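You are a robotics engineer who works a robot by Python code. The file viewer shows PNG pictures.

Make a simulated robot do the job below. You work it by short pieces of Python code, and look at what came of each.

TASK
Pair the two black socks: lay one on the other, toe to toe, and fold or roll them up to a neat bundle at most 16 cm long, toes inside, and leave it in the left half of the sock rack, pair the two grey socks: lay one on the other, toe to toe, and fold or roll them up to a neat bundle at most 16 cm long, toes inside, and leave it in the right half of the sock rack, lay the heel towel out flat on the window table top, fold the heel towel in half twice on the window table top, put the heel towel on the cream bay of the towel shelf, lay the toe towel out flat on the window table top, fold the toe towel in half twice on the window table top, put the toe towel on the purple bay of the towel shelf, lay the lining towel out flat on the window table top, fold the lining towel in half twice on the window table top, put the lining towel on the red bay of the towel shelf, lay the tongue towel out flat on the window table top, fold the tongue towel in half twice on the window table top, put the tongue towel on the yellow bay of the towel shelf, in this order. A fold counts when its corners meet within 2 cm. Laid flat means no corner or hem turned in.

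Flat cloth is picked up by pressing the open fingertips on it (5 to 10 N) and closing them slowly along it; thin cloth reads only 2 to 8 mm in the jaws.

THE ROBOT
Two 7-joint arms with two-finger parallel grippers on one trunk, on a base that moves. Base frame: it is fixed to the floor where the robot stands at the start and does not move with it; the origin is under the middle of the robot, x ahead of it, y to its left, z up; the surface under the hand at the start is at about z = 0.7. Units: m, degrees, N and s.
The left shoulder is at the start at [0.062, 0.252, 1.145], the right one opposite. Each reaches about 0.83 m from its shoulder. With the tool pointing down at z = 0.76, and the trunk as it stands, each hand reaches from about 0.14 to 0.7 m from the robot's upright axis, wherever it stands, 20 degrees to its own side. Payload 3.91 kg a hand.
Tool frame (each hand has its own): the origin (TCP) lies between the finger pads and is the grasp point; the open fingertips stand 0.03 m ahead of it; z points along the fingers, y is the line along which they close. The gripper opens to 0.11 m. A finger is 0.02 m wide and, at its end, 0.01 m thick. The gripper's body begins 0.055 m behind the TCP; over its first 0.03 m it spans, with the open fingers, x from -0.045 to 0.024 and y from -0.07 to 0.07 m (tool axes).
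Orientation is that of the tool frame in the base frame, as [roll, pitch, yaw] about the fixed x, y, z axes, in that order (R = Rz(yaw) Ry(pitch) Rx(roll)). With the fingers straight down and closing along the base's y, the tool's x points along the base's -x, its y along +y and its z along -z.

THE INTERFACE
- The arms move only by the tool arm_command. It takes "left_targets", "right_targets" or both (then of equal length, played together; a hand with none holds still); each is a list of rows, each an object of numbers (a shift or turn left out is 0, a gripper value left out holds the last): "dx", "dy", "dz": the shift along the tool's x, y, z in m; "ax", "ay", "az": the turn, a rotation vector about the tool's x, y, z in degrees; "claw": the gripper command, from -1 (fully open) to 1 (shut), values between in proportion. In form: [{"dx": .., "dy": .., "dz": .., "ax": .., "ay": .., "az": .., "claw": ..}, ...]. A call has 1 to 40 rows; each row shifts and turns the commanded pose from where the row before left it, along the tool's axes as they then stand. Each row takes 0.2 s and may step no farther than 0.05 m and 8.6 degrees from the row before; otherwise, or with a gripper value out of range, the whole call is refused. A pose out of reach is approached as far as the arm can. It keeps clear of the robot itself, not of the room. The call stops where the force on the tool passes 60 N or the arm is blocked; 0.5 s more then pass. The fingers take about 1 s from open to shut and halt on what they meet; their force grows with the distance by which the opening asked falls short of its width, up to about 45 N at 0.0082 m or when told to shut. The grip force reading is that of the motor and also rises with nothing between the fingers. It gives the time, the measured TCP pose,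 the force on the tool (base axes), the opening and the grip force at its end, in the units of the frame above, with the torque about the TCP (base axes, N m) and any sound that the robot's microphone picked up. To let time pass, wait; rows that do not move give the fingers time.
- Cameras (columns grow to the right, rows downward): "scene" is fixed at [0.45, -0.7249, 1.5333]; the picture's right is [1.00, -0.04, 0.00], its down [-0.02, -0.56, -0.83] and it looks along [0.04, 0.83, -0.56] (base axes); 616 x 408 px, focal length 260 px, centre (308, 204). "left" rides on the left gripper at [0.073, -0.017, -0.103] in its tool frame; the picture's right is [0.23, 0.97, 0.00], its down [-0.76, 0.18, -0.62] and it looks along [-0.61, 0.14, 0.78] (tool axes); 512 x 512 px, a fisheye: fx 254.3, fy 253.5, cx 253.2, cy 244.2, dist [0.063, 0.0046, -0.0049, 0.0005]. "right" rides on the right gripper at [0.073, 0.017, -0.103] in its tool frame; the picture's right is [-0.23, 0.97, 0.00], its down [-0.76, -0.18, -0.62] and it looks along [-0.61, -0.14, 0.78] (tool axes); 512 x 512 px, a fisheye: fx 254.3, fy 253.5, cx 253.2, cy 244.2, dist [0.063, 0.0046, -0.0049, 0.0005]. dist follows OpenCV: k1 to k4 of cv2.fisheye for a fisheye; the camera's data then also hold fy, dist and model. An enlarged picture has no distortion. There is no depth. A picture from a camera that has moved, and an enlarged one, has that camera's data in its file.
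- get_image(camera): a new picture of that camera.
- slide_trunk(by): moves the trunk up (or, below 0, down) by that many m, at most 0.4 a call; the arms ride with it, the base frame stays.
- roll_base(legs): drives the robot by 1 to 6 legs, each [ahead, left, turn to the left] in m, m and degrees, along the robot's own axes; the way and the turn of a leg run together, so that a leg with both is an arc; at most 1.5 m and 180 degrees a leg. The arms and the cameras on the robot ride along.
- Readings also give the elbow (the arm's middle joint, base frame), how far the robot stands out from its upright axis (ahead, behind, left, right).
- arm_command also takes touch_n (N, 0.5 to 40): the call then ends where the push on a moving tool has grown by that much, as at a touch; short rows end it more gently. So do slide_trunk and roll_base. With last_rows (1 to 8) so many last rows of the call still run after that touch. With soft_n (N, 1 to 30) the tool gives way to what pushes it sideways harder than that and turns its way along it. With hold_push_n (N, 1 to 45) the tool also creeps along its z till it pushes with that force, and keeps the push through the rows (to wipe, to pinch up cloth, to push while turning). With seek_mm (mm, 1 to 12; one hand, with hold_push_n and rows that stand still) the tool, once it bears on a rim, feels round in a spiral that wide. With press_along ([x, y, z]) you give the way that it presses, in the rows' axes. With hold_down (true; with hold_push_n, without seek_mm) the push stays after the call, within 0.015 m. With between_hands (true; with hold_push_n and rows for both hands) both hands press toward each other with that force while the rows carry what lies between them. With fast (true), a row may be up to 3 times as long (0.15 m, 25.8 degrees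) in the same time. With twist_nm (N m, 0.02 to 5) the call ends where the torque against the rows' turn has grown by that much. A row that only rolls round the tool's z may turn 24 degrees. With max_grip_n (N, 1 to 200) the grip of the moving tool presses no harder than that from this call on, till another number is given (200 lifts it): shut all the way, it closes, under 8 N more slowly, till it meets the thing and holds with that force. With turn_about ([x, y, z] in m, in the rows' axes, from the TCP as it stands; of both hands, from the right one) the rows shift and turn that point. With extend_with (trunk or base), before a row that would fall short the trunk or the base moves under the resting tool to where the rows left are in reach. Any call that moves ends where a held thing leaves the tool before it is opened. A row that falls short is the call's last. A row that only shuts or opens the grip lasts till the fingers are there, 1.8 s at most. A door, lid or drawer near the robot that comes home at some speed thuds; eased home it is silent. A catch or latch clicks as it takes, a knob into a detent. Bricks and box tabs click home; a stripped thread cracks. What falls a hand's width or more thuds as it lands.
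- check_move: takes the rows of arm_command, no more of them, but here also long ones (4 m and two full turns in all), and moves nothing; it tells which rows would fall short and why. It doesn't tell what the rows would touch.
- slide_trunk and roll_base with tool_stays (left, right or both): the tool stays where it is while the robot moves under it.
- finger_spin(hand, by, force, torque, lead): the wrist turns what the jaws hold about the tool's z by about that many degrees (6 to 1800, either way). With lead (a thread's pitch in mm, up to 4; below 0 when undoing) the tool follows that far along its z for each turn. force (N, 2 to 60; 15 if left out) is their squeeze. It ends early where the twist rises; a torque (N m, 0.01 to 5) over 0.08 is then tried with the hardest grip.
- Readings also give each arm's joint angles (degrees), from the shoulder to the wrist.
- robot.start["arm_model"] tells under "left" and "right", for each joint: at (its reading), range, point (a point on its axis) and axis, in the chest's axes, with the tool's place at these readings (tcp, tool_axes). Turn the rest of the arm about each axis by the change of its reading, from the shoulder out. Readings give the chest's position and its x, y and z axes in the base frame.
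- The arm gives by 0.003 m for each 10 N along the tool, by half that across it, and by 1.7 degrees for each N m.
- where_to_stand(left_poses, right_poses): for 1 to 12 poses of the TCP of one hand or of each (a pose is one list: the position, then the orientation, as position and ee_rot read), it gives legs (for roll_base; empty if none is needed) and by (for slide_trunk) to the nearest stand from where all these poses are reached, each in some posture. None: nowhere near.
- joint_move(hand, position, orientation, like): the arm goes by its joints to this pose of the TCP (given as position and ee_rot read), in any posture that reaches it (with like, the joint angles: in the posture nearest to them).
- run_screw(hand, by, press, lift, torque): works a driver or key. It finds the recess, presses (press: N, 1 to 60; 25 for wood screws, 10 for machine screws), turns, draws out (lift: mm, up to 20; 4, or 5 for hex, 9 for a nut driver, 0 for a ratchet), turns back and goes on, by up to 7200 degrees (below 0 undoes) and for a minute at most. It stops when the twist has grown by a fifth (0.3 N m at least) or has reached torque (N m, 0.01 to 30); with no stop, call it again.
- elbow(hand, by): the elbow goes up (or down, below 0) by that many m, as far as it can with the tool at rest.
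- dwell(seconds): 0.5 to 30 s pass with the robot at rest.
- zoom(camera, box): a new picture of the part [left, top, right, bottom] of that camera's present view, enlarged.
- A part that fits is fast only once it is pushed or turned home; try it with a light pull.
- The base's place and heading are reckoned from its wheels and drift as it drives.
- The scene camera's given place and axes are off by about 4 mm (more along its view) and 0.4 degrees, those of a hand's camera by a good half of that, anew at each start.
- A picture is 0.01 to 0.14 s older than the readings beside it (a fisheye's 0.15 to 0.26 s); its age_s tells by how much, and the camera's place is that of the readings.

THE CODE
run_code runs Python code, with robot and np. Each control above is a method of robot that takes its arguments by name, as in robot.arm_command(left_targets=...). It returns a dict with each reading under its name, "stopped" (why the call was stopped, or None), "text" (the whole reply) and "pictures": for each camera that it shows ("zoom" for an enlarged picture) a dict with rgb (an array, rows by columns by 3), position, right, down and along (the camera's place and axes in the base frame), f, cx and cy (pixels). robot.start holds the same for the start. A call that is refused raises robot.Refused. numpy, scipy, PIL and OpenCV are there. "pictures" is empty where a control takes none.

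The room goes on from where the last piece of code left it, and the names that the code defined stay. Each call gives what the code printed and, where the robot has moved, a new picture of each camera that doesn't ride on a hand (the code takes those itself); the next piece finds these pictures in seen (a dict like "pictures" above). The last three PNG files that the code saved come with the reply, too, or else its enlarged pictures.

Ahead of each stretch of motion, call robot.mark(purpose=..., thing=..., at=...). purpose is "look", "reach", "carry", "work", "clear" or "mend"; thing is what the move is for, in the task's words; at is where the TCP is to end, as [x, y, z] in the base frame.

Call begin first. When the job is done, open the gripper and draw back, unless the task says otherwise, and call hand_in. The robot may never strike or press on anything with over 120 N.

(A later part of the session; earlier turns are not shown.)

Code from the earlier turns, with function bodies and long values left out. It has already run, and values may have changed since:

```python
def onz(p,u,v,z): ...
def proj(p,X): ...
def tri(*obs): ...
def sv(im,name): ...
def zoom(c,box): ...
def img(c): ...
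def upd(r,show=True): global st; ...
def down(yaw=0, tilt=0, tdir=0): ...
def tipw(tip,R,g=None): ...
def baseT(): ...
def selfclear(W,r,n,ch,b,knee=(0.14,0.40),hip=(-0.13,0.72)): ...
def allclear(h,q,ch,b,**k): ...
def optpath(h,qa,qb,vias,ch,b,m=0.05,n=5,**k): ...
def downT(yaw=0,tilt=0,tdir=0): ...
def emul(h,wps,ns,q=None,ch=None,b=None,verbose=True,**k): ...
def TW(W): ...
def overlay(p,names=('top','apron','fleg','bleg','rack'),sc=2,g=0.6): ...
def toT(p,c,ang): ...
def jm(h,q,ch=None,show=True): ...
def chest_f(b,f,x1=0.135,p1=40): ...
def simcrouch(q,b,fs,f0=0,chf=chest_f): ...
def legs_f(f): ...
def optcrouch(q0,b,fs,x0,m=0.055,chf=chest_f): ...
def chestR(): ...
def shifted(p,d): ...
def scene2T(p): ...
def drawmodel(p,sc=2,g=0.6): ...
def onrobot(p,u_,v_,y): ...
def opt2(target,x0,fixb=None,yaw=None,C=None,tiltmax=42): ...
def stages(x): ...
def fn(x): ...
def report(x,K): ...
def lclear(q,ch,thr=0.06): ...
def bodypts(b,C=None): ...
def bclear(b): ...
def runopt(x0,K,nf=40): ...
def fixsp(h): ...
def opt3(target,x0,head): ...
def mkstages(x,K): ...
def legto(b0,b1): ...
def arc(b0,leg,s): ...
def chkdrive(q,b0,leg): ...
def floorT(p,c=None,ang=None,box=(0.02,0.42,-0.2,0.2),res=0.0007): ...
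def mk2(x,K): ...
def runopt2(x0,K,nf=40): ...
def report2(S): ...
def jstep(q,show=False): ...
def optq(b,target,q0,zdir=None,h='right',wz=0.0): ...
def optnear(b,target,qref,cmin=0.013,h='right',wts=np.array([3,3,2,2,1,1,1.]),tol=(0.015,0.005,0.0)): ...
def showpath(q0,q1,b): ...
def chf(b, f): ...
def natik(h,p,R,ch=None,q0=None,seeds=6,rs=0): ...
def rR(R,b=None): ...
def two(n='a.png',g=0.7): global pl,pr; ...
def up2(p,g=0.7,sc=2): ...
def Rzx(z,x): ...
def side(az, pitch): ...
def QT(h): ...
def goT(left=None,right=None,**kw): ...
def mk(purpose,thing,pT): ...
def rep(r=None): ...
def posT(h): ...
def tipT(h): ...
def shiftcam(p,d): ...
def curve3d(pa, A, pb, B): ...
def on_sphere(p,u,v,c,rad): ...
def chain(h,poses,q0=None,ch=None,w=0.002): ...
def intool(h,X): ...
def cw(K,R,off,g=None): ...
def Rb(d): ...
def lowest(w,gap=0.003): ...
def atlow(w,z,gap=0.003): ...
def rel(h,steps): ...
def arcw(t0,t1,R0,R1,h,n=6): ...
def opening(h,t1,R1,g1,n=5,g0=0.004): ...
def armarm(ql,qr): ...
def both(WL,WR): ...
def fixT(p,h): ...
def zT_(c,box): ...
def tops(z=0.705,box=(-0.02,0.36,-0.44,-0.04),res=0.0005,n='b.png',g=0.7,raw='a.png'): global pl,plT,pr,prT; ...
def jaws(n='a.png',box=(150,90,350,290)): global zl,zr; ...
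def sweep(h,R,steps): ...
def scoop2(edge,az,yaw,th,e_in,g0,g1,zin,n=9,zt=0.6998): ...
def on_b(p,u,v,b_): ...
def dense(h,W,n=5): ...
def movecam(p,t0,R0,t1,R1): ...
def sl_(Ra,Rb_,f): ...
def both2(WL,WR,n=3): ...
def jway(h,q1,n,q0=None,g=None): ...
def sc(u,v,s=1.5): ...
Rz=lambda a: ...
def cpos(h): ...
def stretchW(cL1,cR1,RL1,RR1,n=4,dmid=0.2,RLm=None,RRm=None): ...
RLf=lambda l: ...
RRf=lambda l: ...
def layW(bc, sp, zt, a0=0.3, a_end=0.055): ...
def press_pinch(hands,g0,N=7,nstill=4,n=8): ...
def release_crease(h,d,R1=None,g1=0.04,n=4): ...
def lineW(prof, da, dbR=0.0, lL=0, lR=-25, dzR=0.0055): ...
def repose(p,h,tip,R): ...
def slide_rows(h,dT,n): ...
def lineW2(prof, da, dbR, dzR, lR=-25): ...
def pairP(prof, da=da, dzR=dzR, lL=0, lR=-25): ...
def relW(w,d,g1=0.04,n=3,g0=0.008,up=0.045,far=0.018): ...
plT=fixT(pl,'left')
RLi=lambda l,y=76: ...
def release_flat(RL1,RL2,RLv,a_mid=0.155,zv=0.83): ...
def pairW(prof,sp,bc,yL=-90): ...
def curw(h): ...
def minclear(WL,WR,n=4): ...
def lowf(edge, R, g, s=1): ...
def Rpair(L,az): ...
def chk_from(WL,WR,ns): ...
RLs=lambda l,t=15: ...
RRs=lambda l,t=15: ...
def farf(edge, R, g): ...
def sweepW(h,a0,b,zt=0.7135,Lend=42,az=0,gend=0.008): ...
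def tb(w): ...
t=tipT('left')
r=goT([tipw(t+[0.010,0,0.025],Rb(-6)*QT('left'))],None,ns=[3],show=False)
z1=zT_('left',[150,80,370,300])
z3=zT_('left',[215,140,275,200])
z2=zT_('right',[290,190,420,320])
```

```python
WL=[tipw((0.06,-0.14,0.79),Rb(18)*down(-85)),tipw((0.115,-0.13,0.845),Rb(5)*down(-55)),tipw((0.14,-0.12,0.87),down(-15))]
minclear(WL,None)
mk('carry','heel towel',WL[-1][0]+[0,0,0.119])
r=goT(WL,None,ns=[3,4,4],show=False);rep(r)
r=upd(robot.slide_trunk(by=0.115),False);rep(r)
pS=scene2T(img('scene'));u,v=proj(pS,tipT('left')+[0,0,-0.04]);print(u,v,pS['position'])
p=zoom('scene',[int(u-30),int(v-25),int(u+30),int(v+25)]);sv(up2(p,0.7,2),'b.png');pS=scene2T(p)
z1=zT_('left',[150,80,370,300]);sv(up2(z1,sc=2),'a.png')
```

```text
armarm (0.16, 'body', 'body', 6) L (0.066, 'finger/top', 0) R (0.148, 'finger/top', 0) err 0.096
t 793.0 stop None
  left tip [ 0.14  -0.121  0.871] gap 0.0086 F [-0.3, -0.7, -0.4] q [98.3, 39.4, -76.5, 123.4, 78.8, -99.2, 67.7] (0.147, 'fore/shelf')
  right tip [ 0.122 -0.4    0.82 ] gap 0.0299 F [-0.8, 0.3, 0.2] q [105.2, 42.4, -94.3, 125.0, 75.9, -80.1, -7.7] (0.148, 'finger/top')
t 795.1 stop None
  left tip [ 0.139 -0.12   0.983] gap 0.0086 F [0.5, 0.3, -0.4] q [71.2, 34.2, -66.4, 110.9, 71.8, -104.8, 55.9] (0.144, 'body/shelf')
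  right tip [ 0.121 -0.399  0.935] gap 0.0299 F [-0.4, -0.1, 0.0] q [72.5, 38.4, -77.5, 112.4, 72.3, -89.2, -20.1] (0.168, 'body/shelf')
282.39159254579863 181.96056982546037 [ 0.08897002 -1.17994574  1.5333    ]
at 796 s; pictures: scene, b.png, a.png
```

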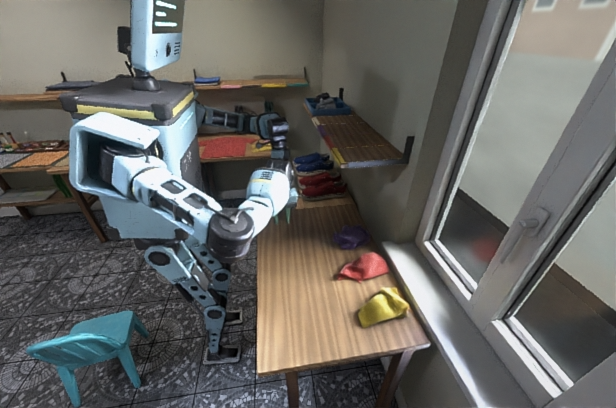

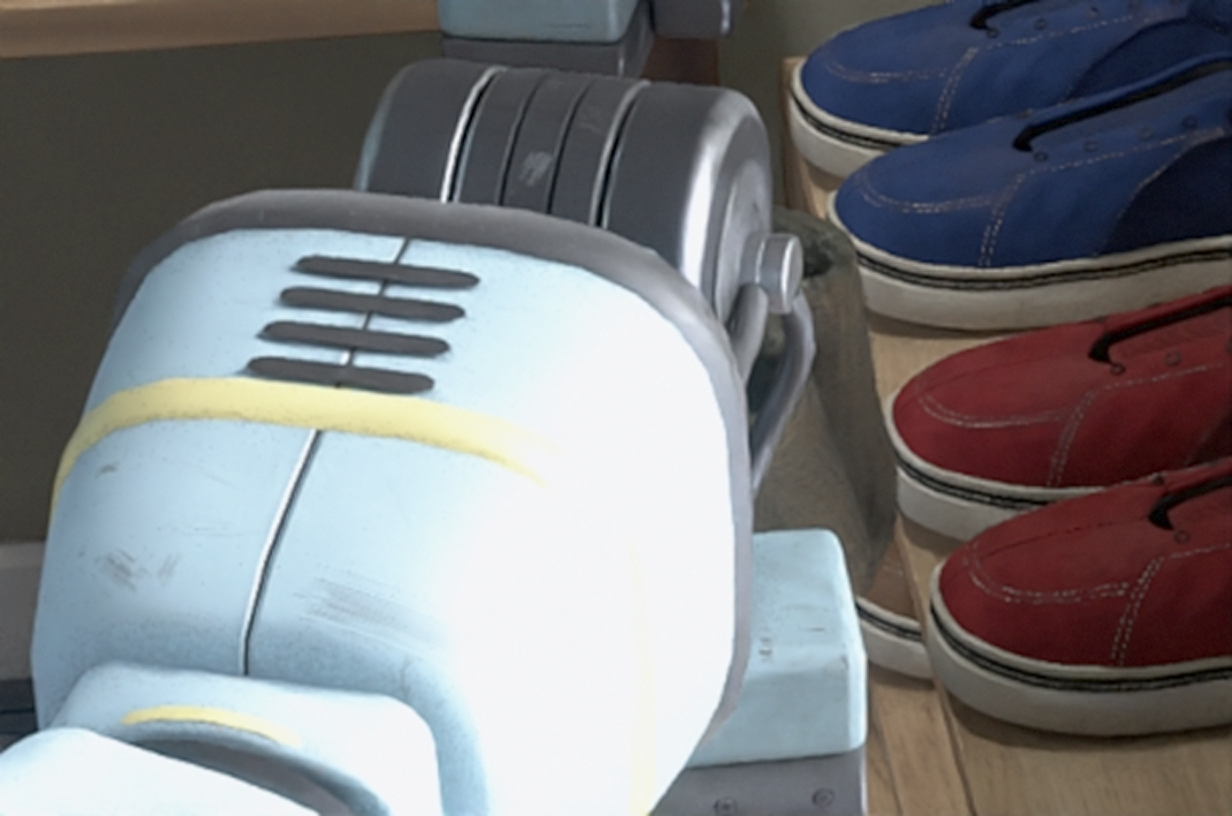

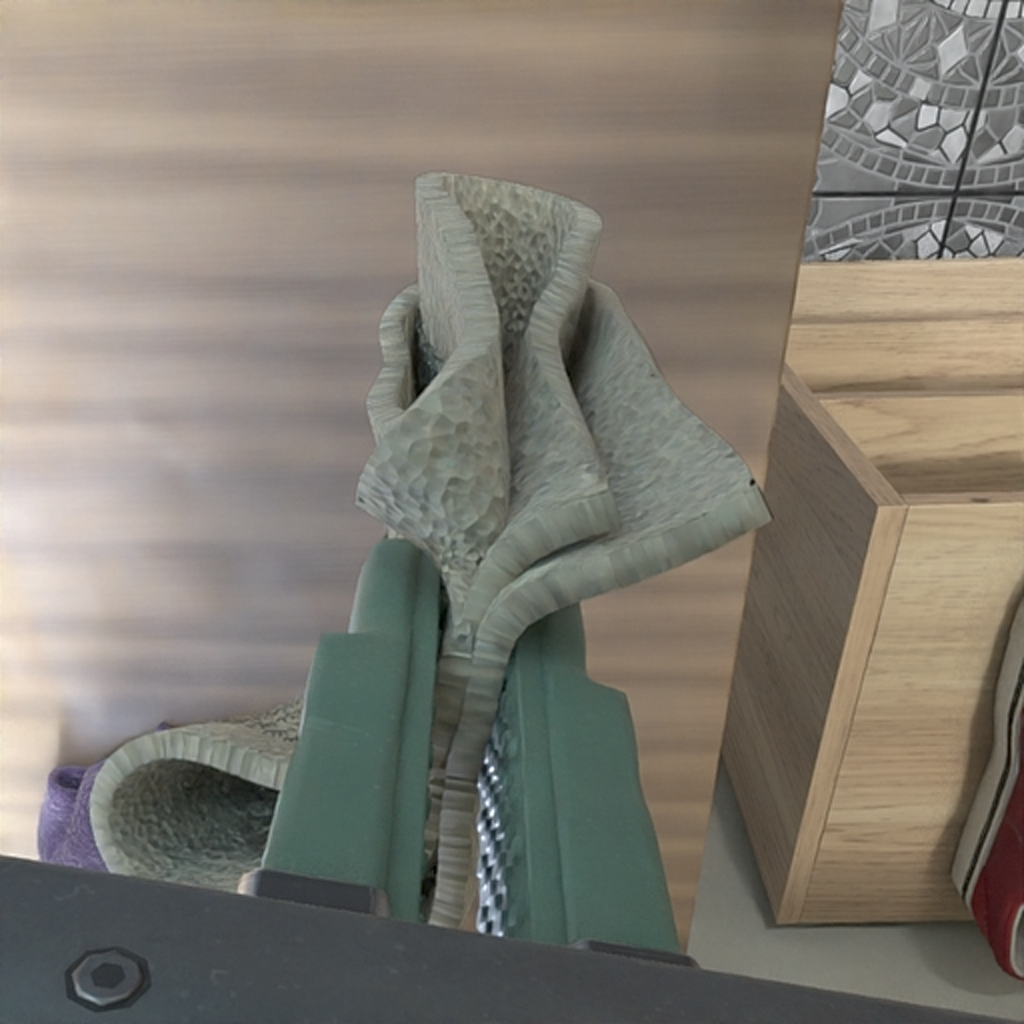

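```python
WR=[tipw((0.0,-0.47,0.88),RRs(0,0))]
minclear(None,WR)
mk('clear','heel towel',WR[-1][0])
r=goT(None,WR,ns=[5],show=False);rep(r)
p=zoom('scene',[258,155,312,209]);sv(up2(p,0.6,2),'b.png');pS=scene2T(p)
```

```text
armarm (0.189, 'body', 'body', 0) L (0.144, 'body/shelf', 0) R (0.203, 'body/shelf', 0) err 0
t 797.4 stop None
  left tip [ 0.139 -0.121  0.986] gap 0.0086 F [0.4, -0.1, -0.4] q [71.3, 34.2, -66.4, 111.0, 71.8, -104.8, 56.0] (0.145, 'body/shelf')
  right tip [-0.    -0.472  0.881] gap 0.0299 F [-0.6, 0.3, 0.3] q [61.9, 54.3, -84.4, 134.2, 57.9, -87.5, -11.6] (0.21, 'finger/top')
at 798 s; pictures: scene, b.png
```

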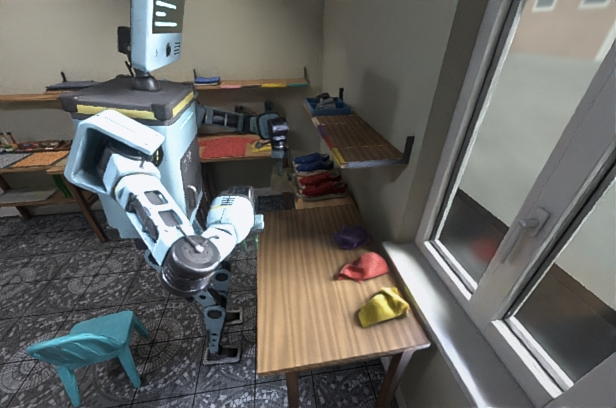

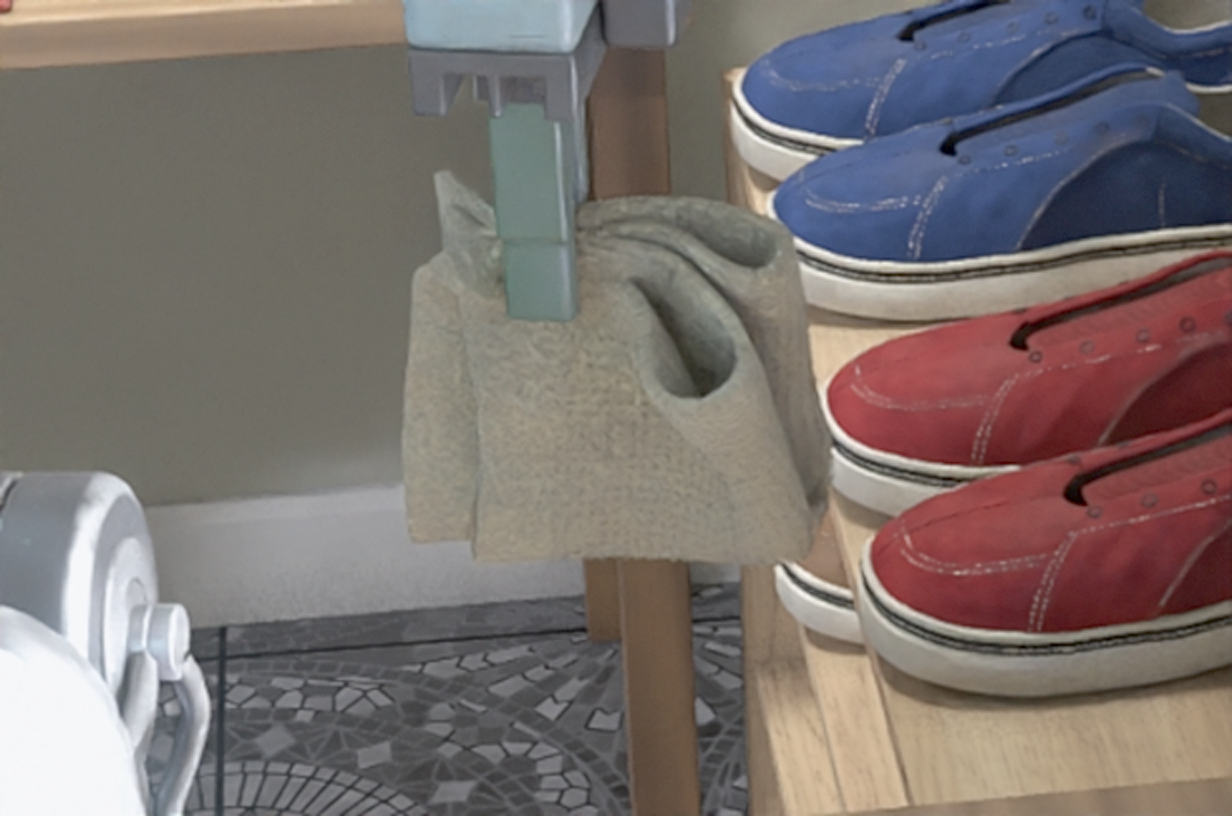

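```python
Ry=lambda l: Rb(l)*down(86)
WL=[tipw((0.165,-0.17,0.90),Rb(3)*down(50)),tipw((0.168,-0.19,0.83),Ry(10)),tipw((0.152,-0.19,0.792),Ry(18)),tipw((0.118,-0.19,0.753),Ry(31)),tipw((0.085,-0.19,0.7155),Ry(40))]
minclear(WL,None);goT(WL,None,ns=[8,5,2,2,3],check=True)
```

```text
armarm (0.153, 'cam', 'body', 12) L (0.022, 'finger/top', 19) R (0.21, 'finger/top', 0) err 0
[8, 5, 2, 2, 3] every row is in reach
at 799 s; pictures: scene
```

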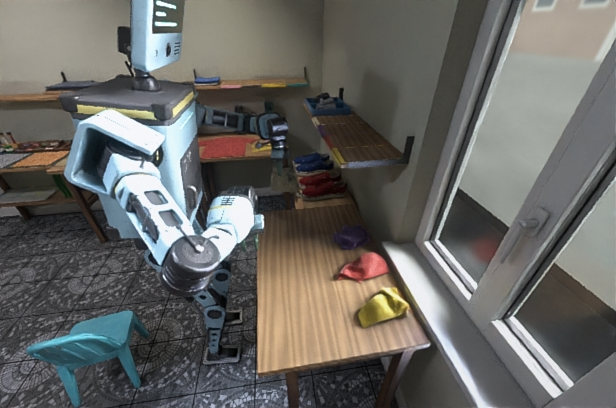

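```python
WL[-1]=tipw((0.085,-0.19,0.713),Ry(40))
mk('mend','heel towel',WL[-1][0])
r=goT(WL,None,ns=[8,5,2,2,3],show=False);rep(r)
z1=zT_('left',[130,60,390,320]);sv(up2(z1,sc=2),'a.png')
p=zoom('scene',[255,200,315,250]);sv(up2(p,0.7,2),'b.png');pS=scene2T(p)
```

```text
t 803.3 stop None
  left tip [ 0.084 -0.192  0.715] gap 0.0086 F [0.8, -0.6, 2.7] q [14.6, 19.1, -62.6, 99.1, -23.2, -69.1, 158.1] (0.02, 'finger/top')
  right tip [ 0.    -0.472  0.882] gap 0.0299 F [-1.1, -0.1, -0.7] q [62.0, 54.2, -84.3, 134.2, 58.1, -87.7, -11.5] (0.21, 'finger/top')
at 803 s; pictures: scene, a.png, b.png
```

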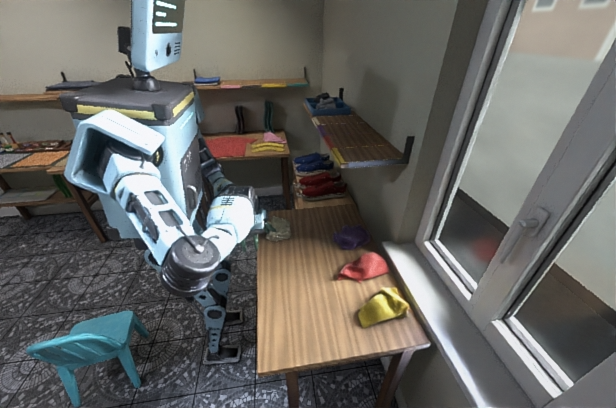

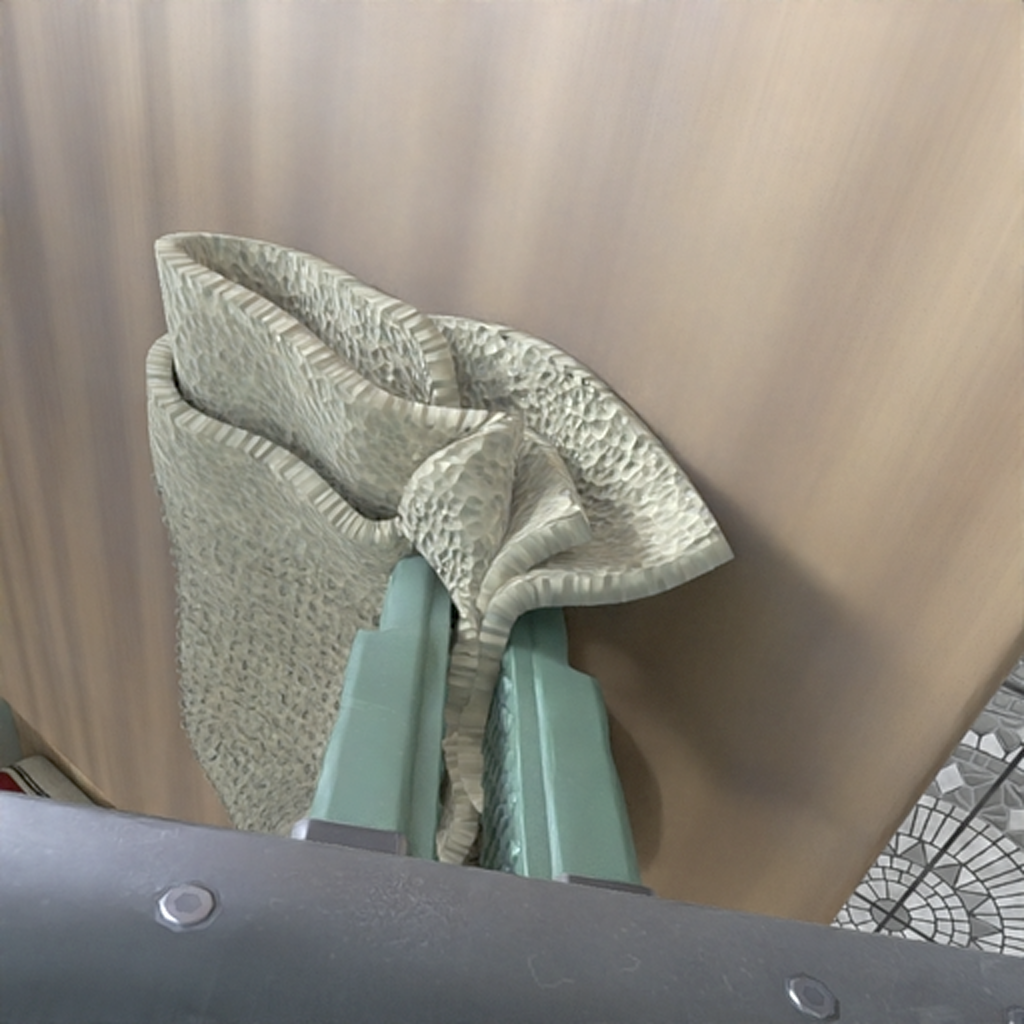

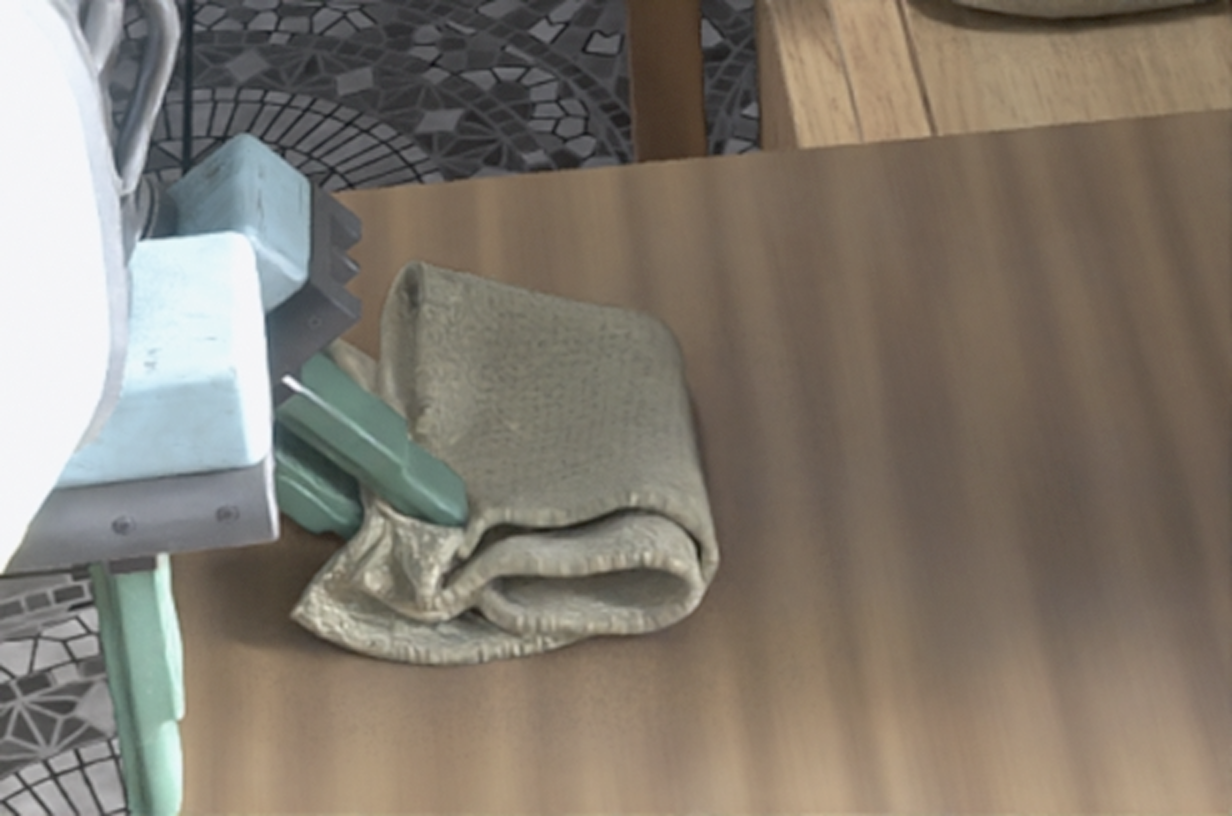

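```python
def release_hem(h,g0,back=0.04,g1=0.04,up=0.0):
    R=QT(h);y=R.apply([0,1,0]);s=1 if y[2]<0 else -1;e=tipT(h)+s*y*g0/2;zt_=R.apply([0,0,1]);dh=np.array([zt_[0],zt_[1],0]);dh/=np.linalg.norm(dh)
    return [lowf(e-dh*0.002+[0,0,0.001],R,g0+0.012,s),lowf(e-dh*0.008+[0,0,0.001],R,(g0+g1)/2+0.006,s),lowf(e-dh*0.02+[0,0,0.001],R,g1,s),lowf(e-dh*back+[0,0,0.002+up],R,g1,s)]
WL=release_hem('left',0.0086,back=0.045)
WL+=[tipw((0.04,-0.19,0.775),Ry(25))]
minclear(WL,None)
mk('mend','heel towel',WL[-1][0])
r=goT(WL,None,ns=[2,1,1,2,3],show=False);rep(r)
upd(robot.dwell(seconds=1.5),False)
z1=zT_('left',[130,60,390,320]);sv(up2(z1,sc=2),'a.png')
p=zoom('scene',[255,200,315,250]);sv(up2(p,0.7,2),'b.png');pS=scene2T(p)
```

```text
armarm (0.149, 'cam', 'body', 19) L (0.023, 'finger/top', 0) R (0.21, 'finger/top', 0) err 0
t 805.6 stop None
  left tip [ 0.039 -0.189  0.771] gap 0.04 F [-0.2, 0.2, 0.3] q [8.0, 15.0, -50.4, 115.5, -10.4, -88.7, 137.9] (0.09, 'finger/top')
  right tip [ 0.    -0.472  0.881] gap 0.0299 F [1.0, 0.9, 0.1] q [62.1, 54.2, -84.2, 134.3, 58.1, -87.7, -11.5] (0.211, 'finger/top')
at 807 s; pictures: scene, a.png, b.png
```

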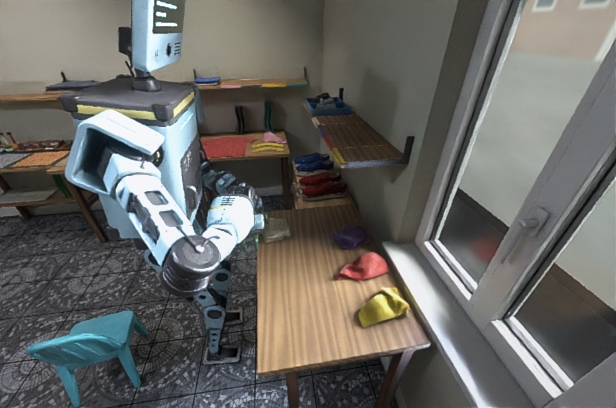

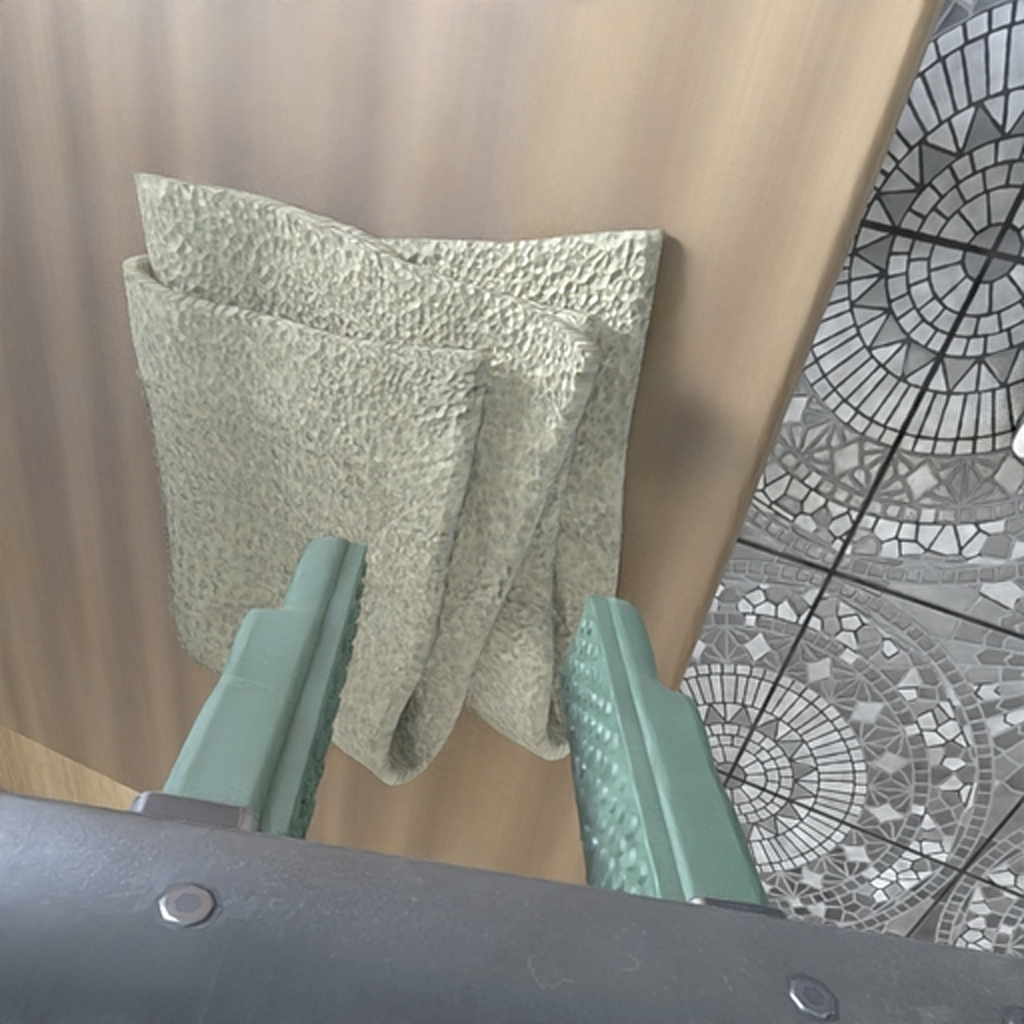

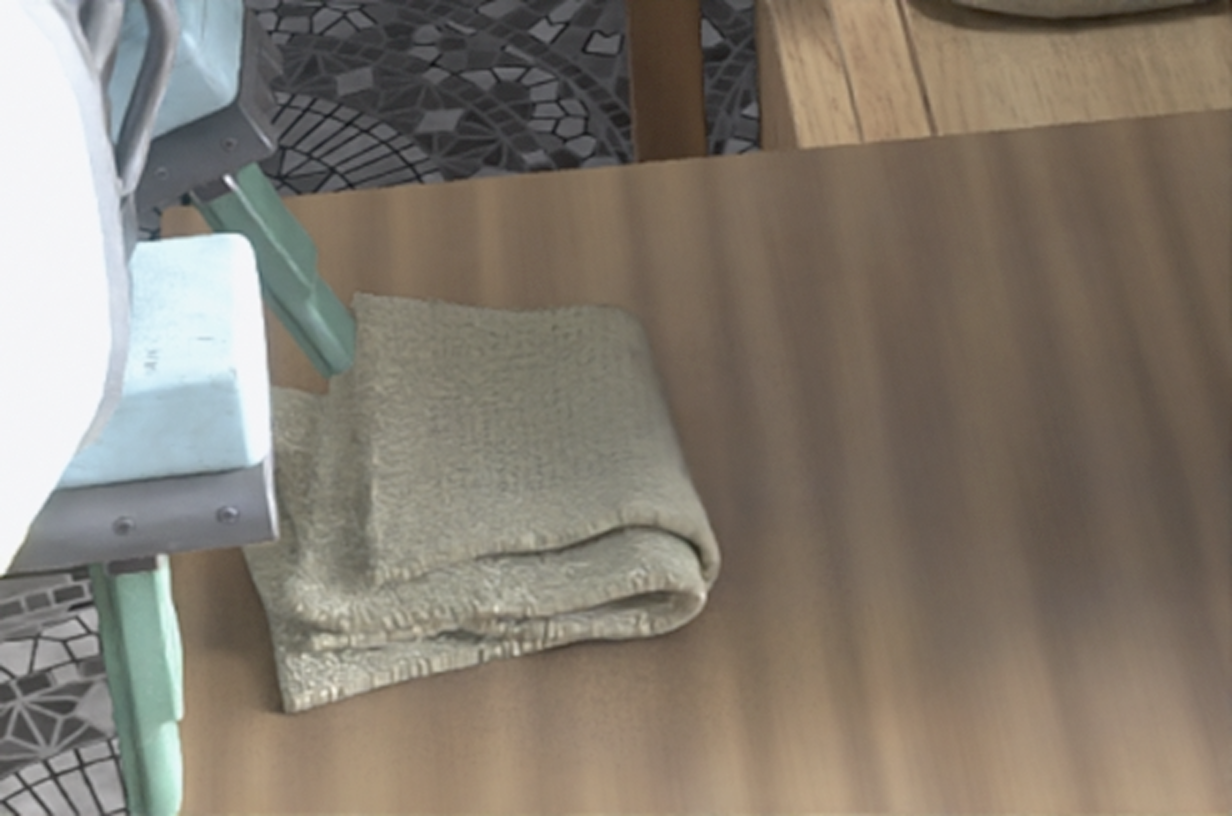

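```python
for nm,a_,b_ in (('1',(486,354),(378,580)),('2',(590,325),(300,618)),('3',(600,318),(305,645)),('4',(660,234),(287,706))):
    print(nm,tri((z1,a_[0]/2,a_[1]/2),(pS,b_[0]/2,b_[1]/2)),[onz(z1,a_[0]/2,a_[1]/2,z).round(3) for z in(0.704,0.715)])
tops(0.71,box=(0.0,0.24,-0.30,-0.06),res=0.0003,raw=None)
z3=zT_('left',[235,110,315,190]);sv(up2(z3,sc=2),'a.png')
```

```text
1 (array([ 0.0632, -0.2236,  0.7178]), [0.0019, 0.0019]) [array([ 0.071, -0.22 ,  0.704]), array([ 0.066, -0.222,  0.715])]
2 (array([ 0.0409, -0.2339,  0.7154]), [0.0025, 0.0025]) [array([ 0.047, -0.231,  0.704]), array([ 0.043, -0.233,  0.715])]
3 (array([ 0.0417, -0.2341,  0.7052]), [0.0027, 0.0027]) [array([ 0.045, -0.233,  0.704]), array([ 0.042, -0.235,  0.715])]
4 (array([ 0.0352, -0.2507,  0.697 ]), [0.0025, 0.0025]) [array([ 0.036, -0.25 ,  0.704]), array([ 0.033, -0.251,  0.715])]
at 807 s; pictures: b.png, a.png
```

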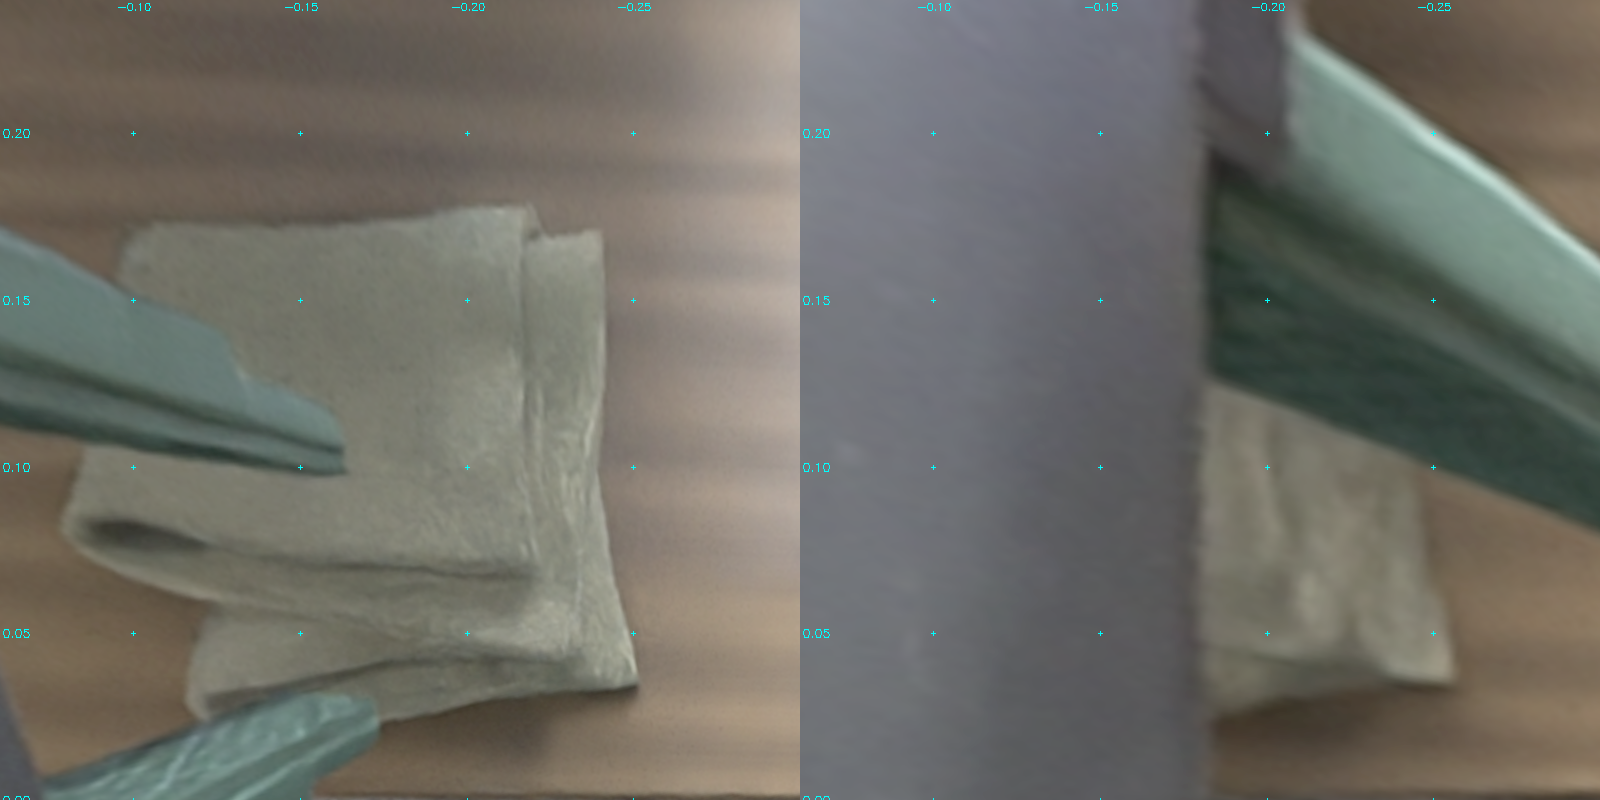

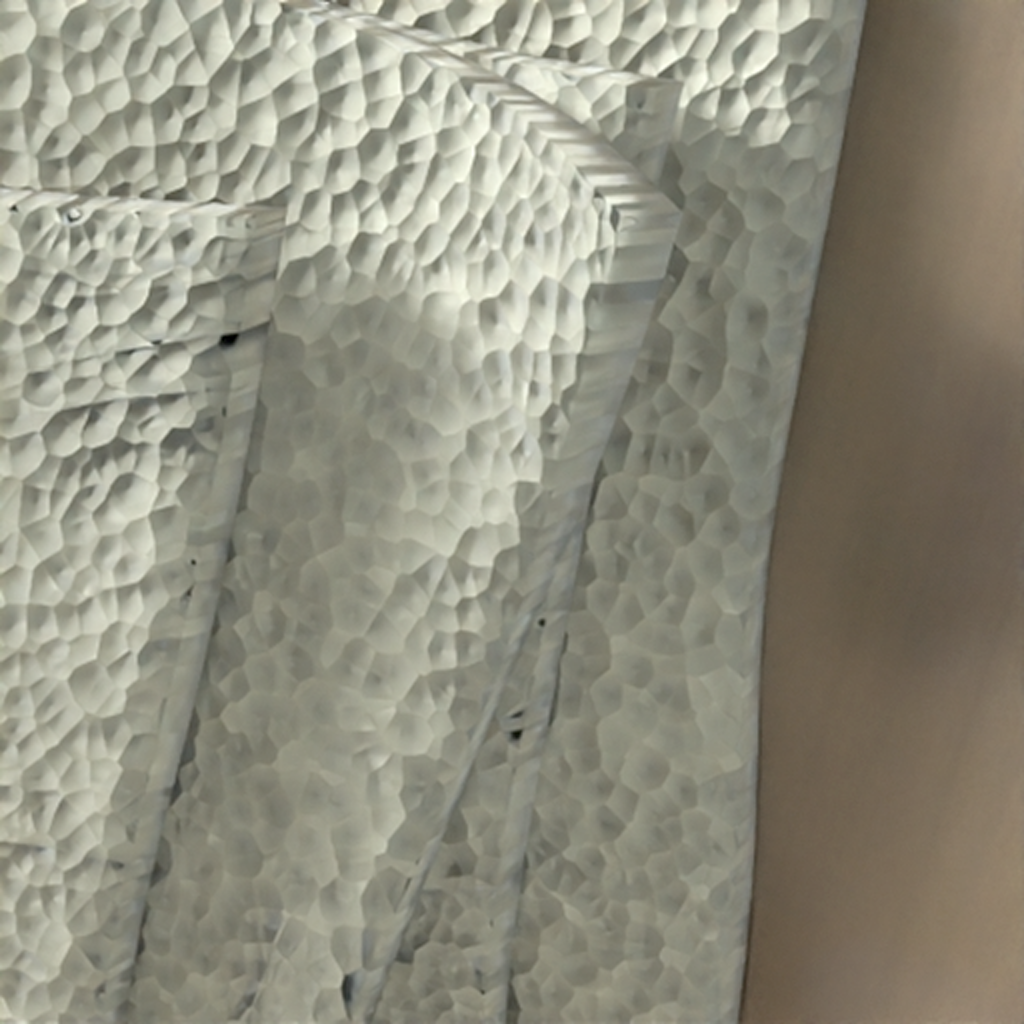

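```python
RLa=down(0,40,-90);RRa=down(0,35,90)
WL=[tipw((0.06,-0.12,0.78),Rb(12)*down(45,18,-90),0.045),lowf((0.088,-0.072,0.722),RLa,0.045,1)]
WR=[tipw((0.06,-0.36,0.81),down(45,18,90),0.03),lowf((0.098,-0.252,0.727),RRa,0.03,-1)]
if minclear(WL,WR)>0.015:
    mk('mend','heel towel',WR[-1][0])
    r=goT(WL,WR,ns=[6,7],show=False);rep(r)
    z1=zT_('left',[130,90,350,310]);z2=zT_('right',[150,90,370,310]);sv(np.hstack([up2(z1,sc=1.5),up2(z2,sc=1.5)]),'a.png')
    p=zoom('scene',[255,200,315,250]);sv(up2(p,0.7,2),'b.png');pS=scene2T(p)
```

```text
armarm (0.143, 'cam', 'body', 1) L (0.043, 'finger/top', 7) R (0.046, 'finger/top', 7) err 0
t 810.1 stop None
  left tip [ 0.089 -0.088  0.738] gap 0.0453 F [0.8, -0.6, -0.3] q [25.8, 44.5, -50.0, 90.6, 84.6, -52.6, 17.4] (0.046, 'finger/top')
  right tip [ 0.099 -0.24   0.735] gap 0.0299 F [-0.4, 1.2, 0.4] q [39.1, 19.8, -66.7, 83.3, 60.7, -53.9, 45.5] (0.046, 'finger/top')
at 810 s; pictures: scene, a.png, b.png
```

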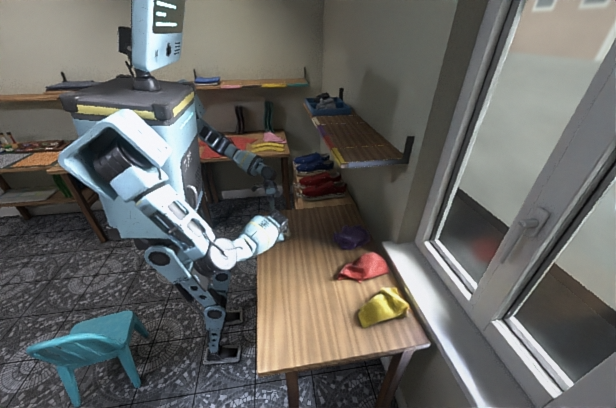

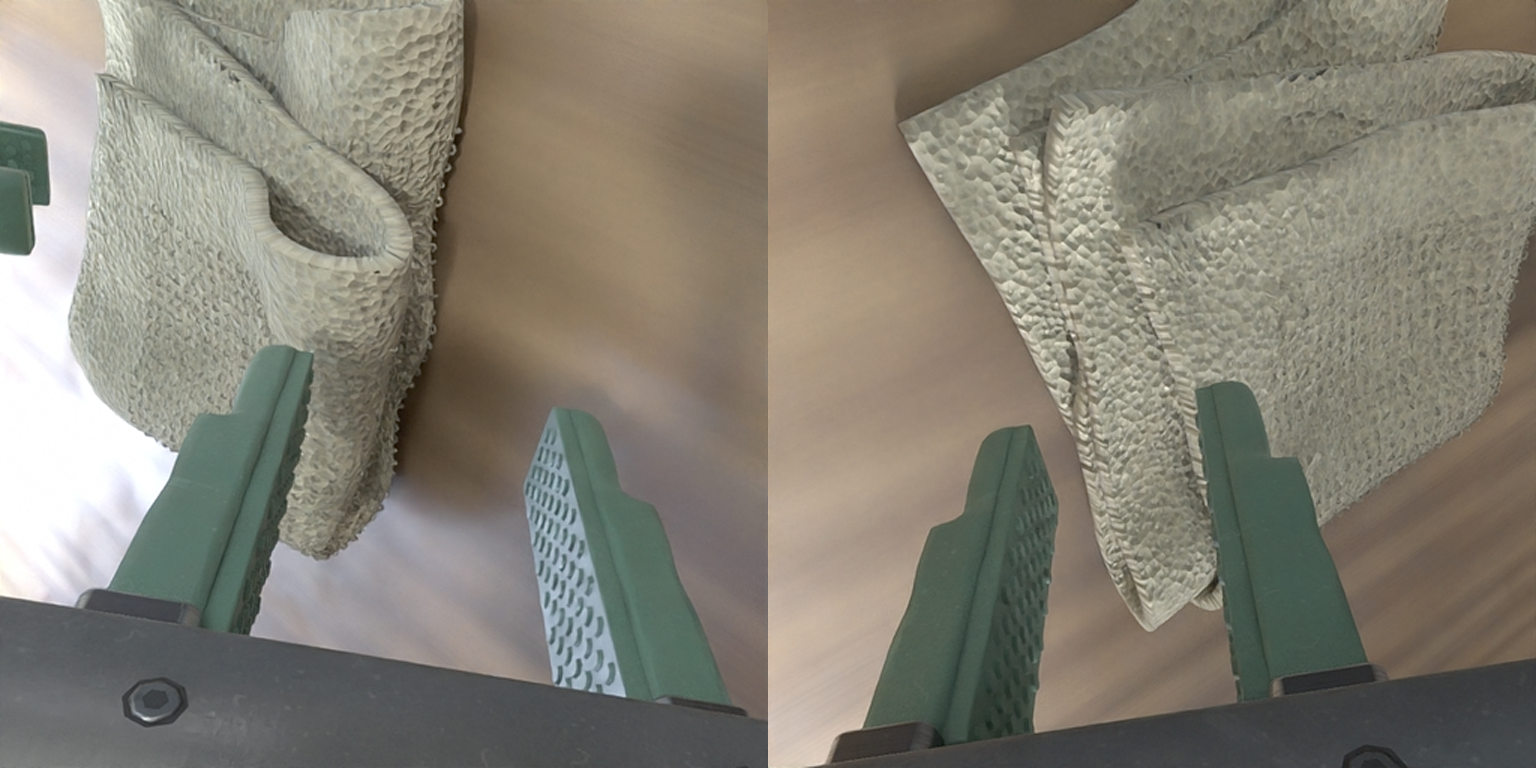

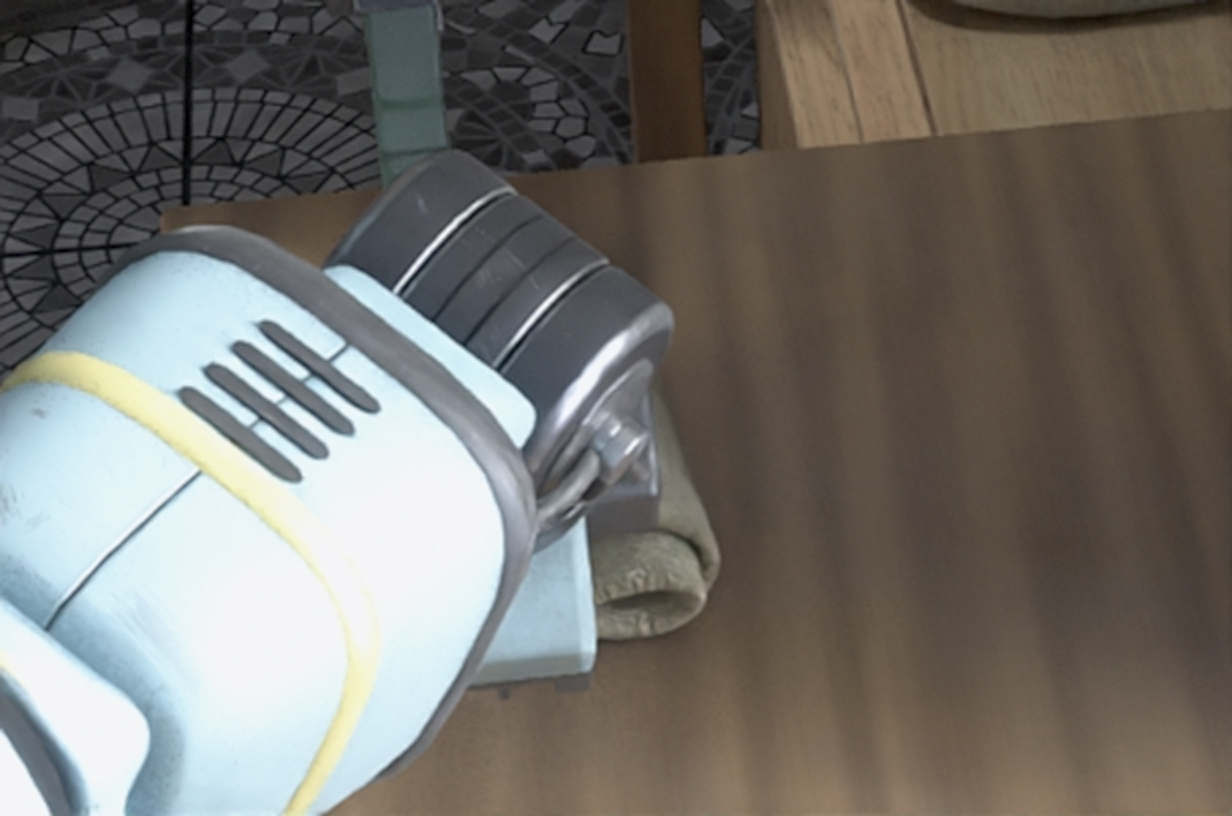

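```python
def tv(p,a,b,z): 
    u,v=proj(p,np.array([a,b,z]));return (p,float(u),float(v))
print('crease apex',tri((z1,375/1.5,266/1.5),tv(plT,0.0835,-0.081,0.71)))
print('c1',tri((z2,(1122-768)/1.5,228/1.5),tv(plT,0.0675,-0.2205,0.71)),tri((z2,(1122-768)/1.5,228/1.5),(z1,98/1.5,76/1.5)))
print('c2',tri((z2,(1062-768)/1.5,100/1.5),tv(plT,0.0445,-0.2305,0.71)))
print('c4',onz(z2,(900-768)/1.5,126/1.5,0.703))
print('edge1',tri((z2,(1178-768)/1.5,385/1.5),tv(plT,0.10,-0.2175,0.71)))
print([onz(z2,(1180-768)/1.5,390/1.5,z).round(4) for z in(0.715,0.72,0.725,0.73)])
```

```text
crease apex (array([ 0.0676, -0.1093,  0.7383]), [0.0016, 0.0016])
c1 (array([ 0.059 , -0.2254,  0.733 ]), [0.001, 0.001]) (array([ 0.0622, -0.2213,  0.7272]), [0.0004, 0.0004])
c2 (array([ 0.0364, -0.2355,  0.7412]), [0.001, 0.001])
c4 [ 0.03725488 -0.24700346  0.703     ]
edge1 (array([ 0.0876, -0.2237,  0.737 ]), [0.003, 0.003])
[array([ 0.1053, -0.2084,  0.715 ]), array([ 0.1023, -0.2116,  0.72  ]), array([ 0.0994, -0.2148,  0.725 ]), array([ 0.0964, -0.218 ,  0.73  ])]
at 810 s; pictures: none, as the robot has not moved
```

```python
WL=[lowf((0.084,-0.092,0.7225),RLa,0.045,1),lowf((0.083,-0.102,0.7225),RLa,0.045,1),lowf((0.083,-0.112,0.7225),RLa,0.04,1),lowf((0.083,-0.114,0.725),RLa,0.028,1),lowf((0.083,-0.115,0.728),RLa,0.016,1),lowf((0.083,-0.115,0.730),RLa,0.005,1)]
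WR=[lowf((0.090,-0.229,0.733),RRa,0.03,-1),lowf((0.088,-0.226,0.7185),RRa,0.03,-1),lowf((0.088,-0.208,0.7195),RRa,0.028,-1),lowf((0.088,-0.204,0.724),RRa,0.02,-1),lowf((0.088,-0.203,0.728),RRa,0.011,-1),lowf((0.088,-0.203,0.730),RRa,0.003,-1)]
minclear(WL,WR)
mk('mend','heel towel',WR[-1][0])
r=goT(WL[:3],WR[:3],ns=[2,2,3],show=False);rep(r)
z1=zT_('left',[130,90,350,310]);z2=zT_('right',[150,90,370,310]);sv(np.hstack([up2(z1,sc=1.5),up2(z2,sc=1.5)]),'a.png')
```

```text
armarm (0.065, 'finger', 'finger', 12) L (0.039, 'finger/top', 21) R (0.037, 'finger/top', 7) err 0
t 811.8 stop None
  left tip [ 0.082 -0.128  0.736] gap 0.0403 F [0.5, 1.2, -0.4] q [26.6, 40.8, -52.5, 92.7, 77.6, -52.1, 24.4] (0.043, 'finger/top')
  right tip [ 0.087 -0.196  0.727] gap 0.0282 F [-0.1, -0.9, 1.2] q [39.2, 14.4, -69.2, 80.3, 56.8, -52.4, 49.2] (0.038, 'finger/top')
at 812 s; pictures: scene, a.png
```

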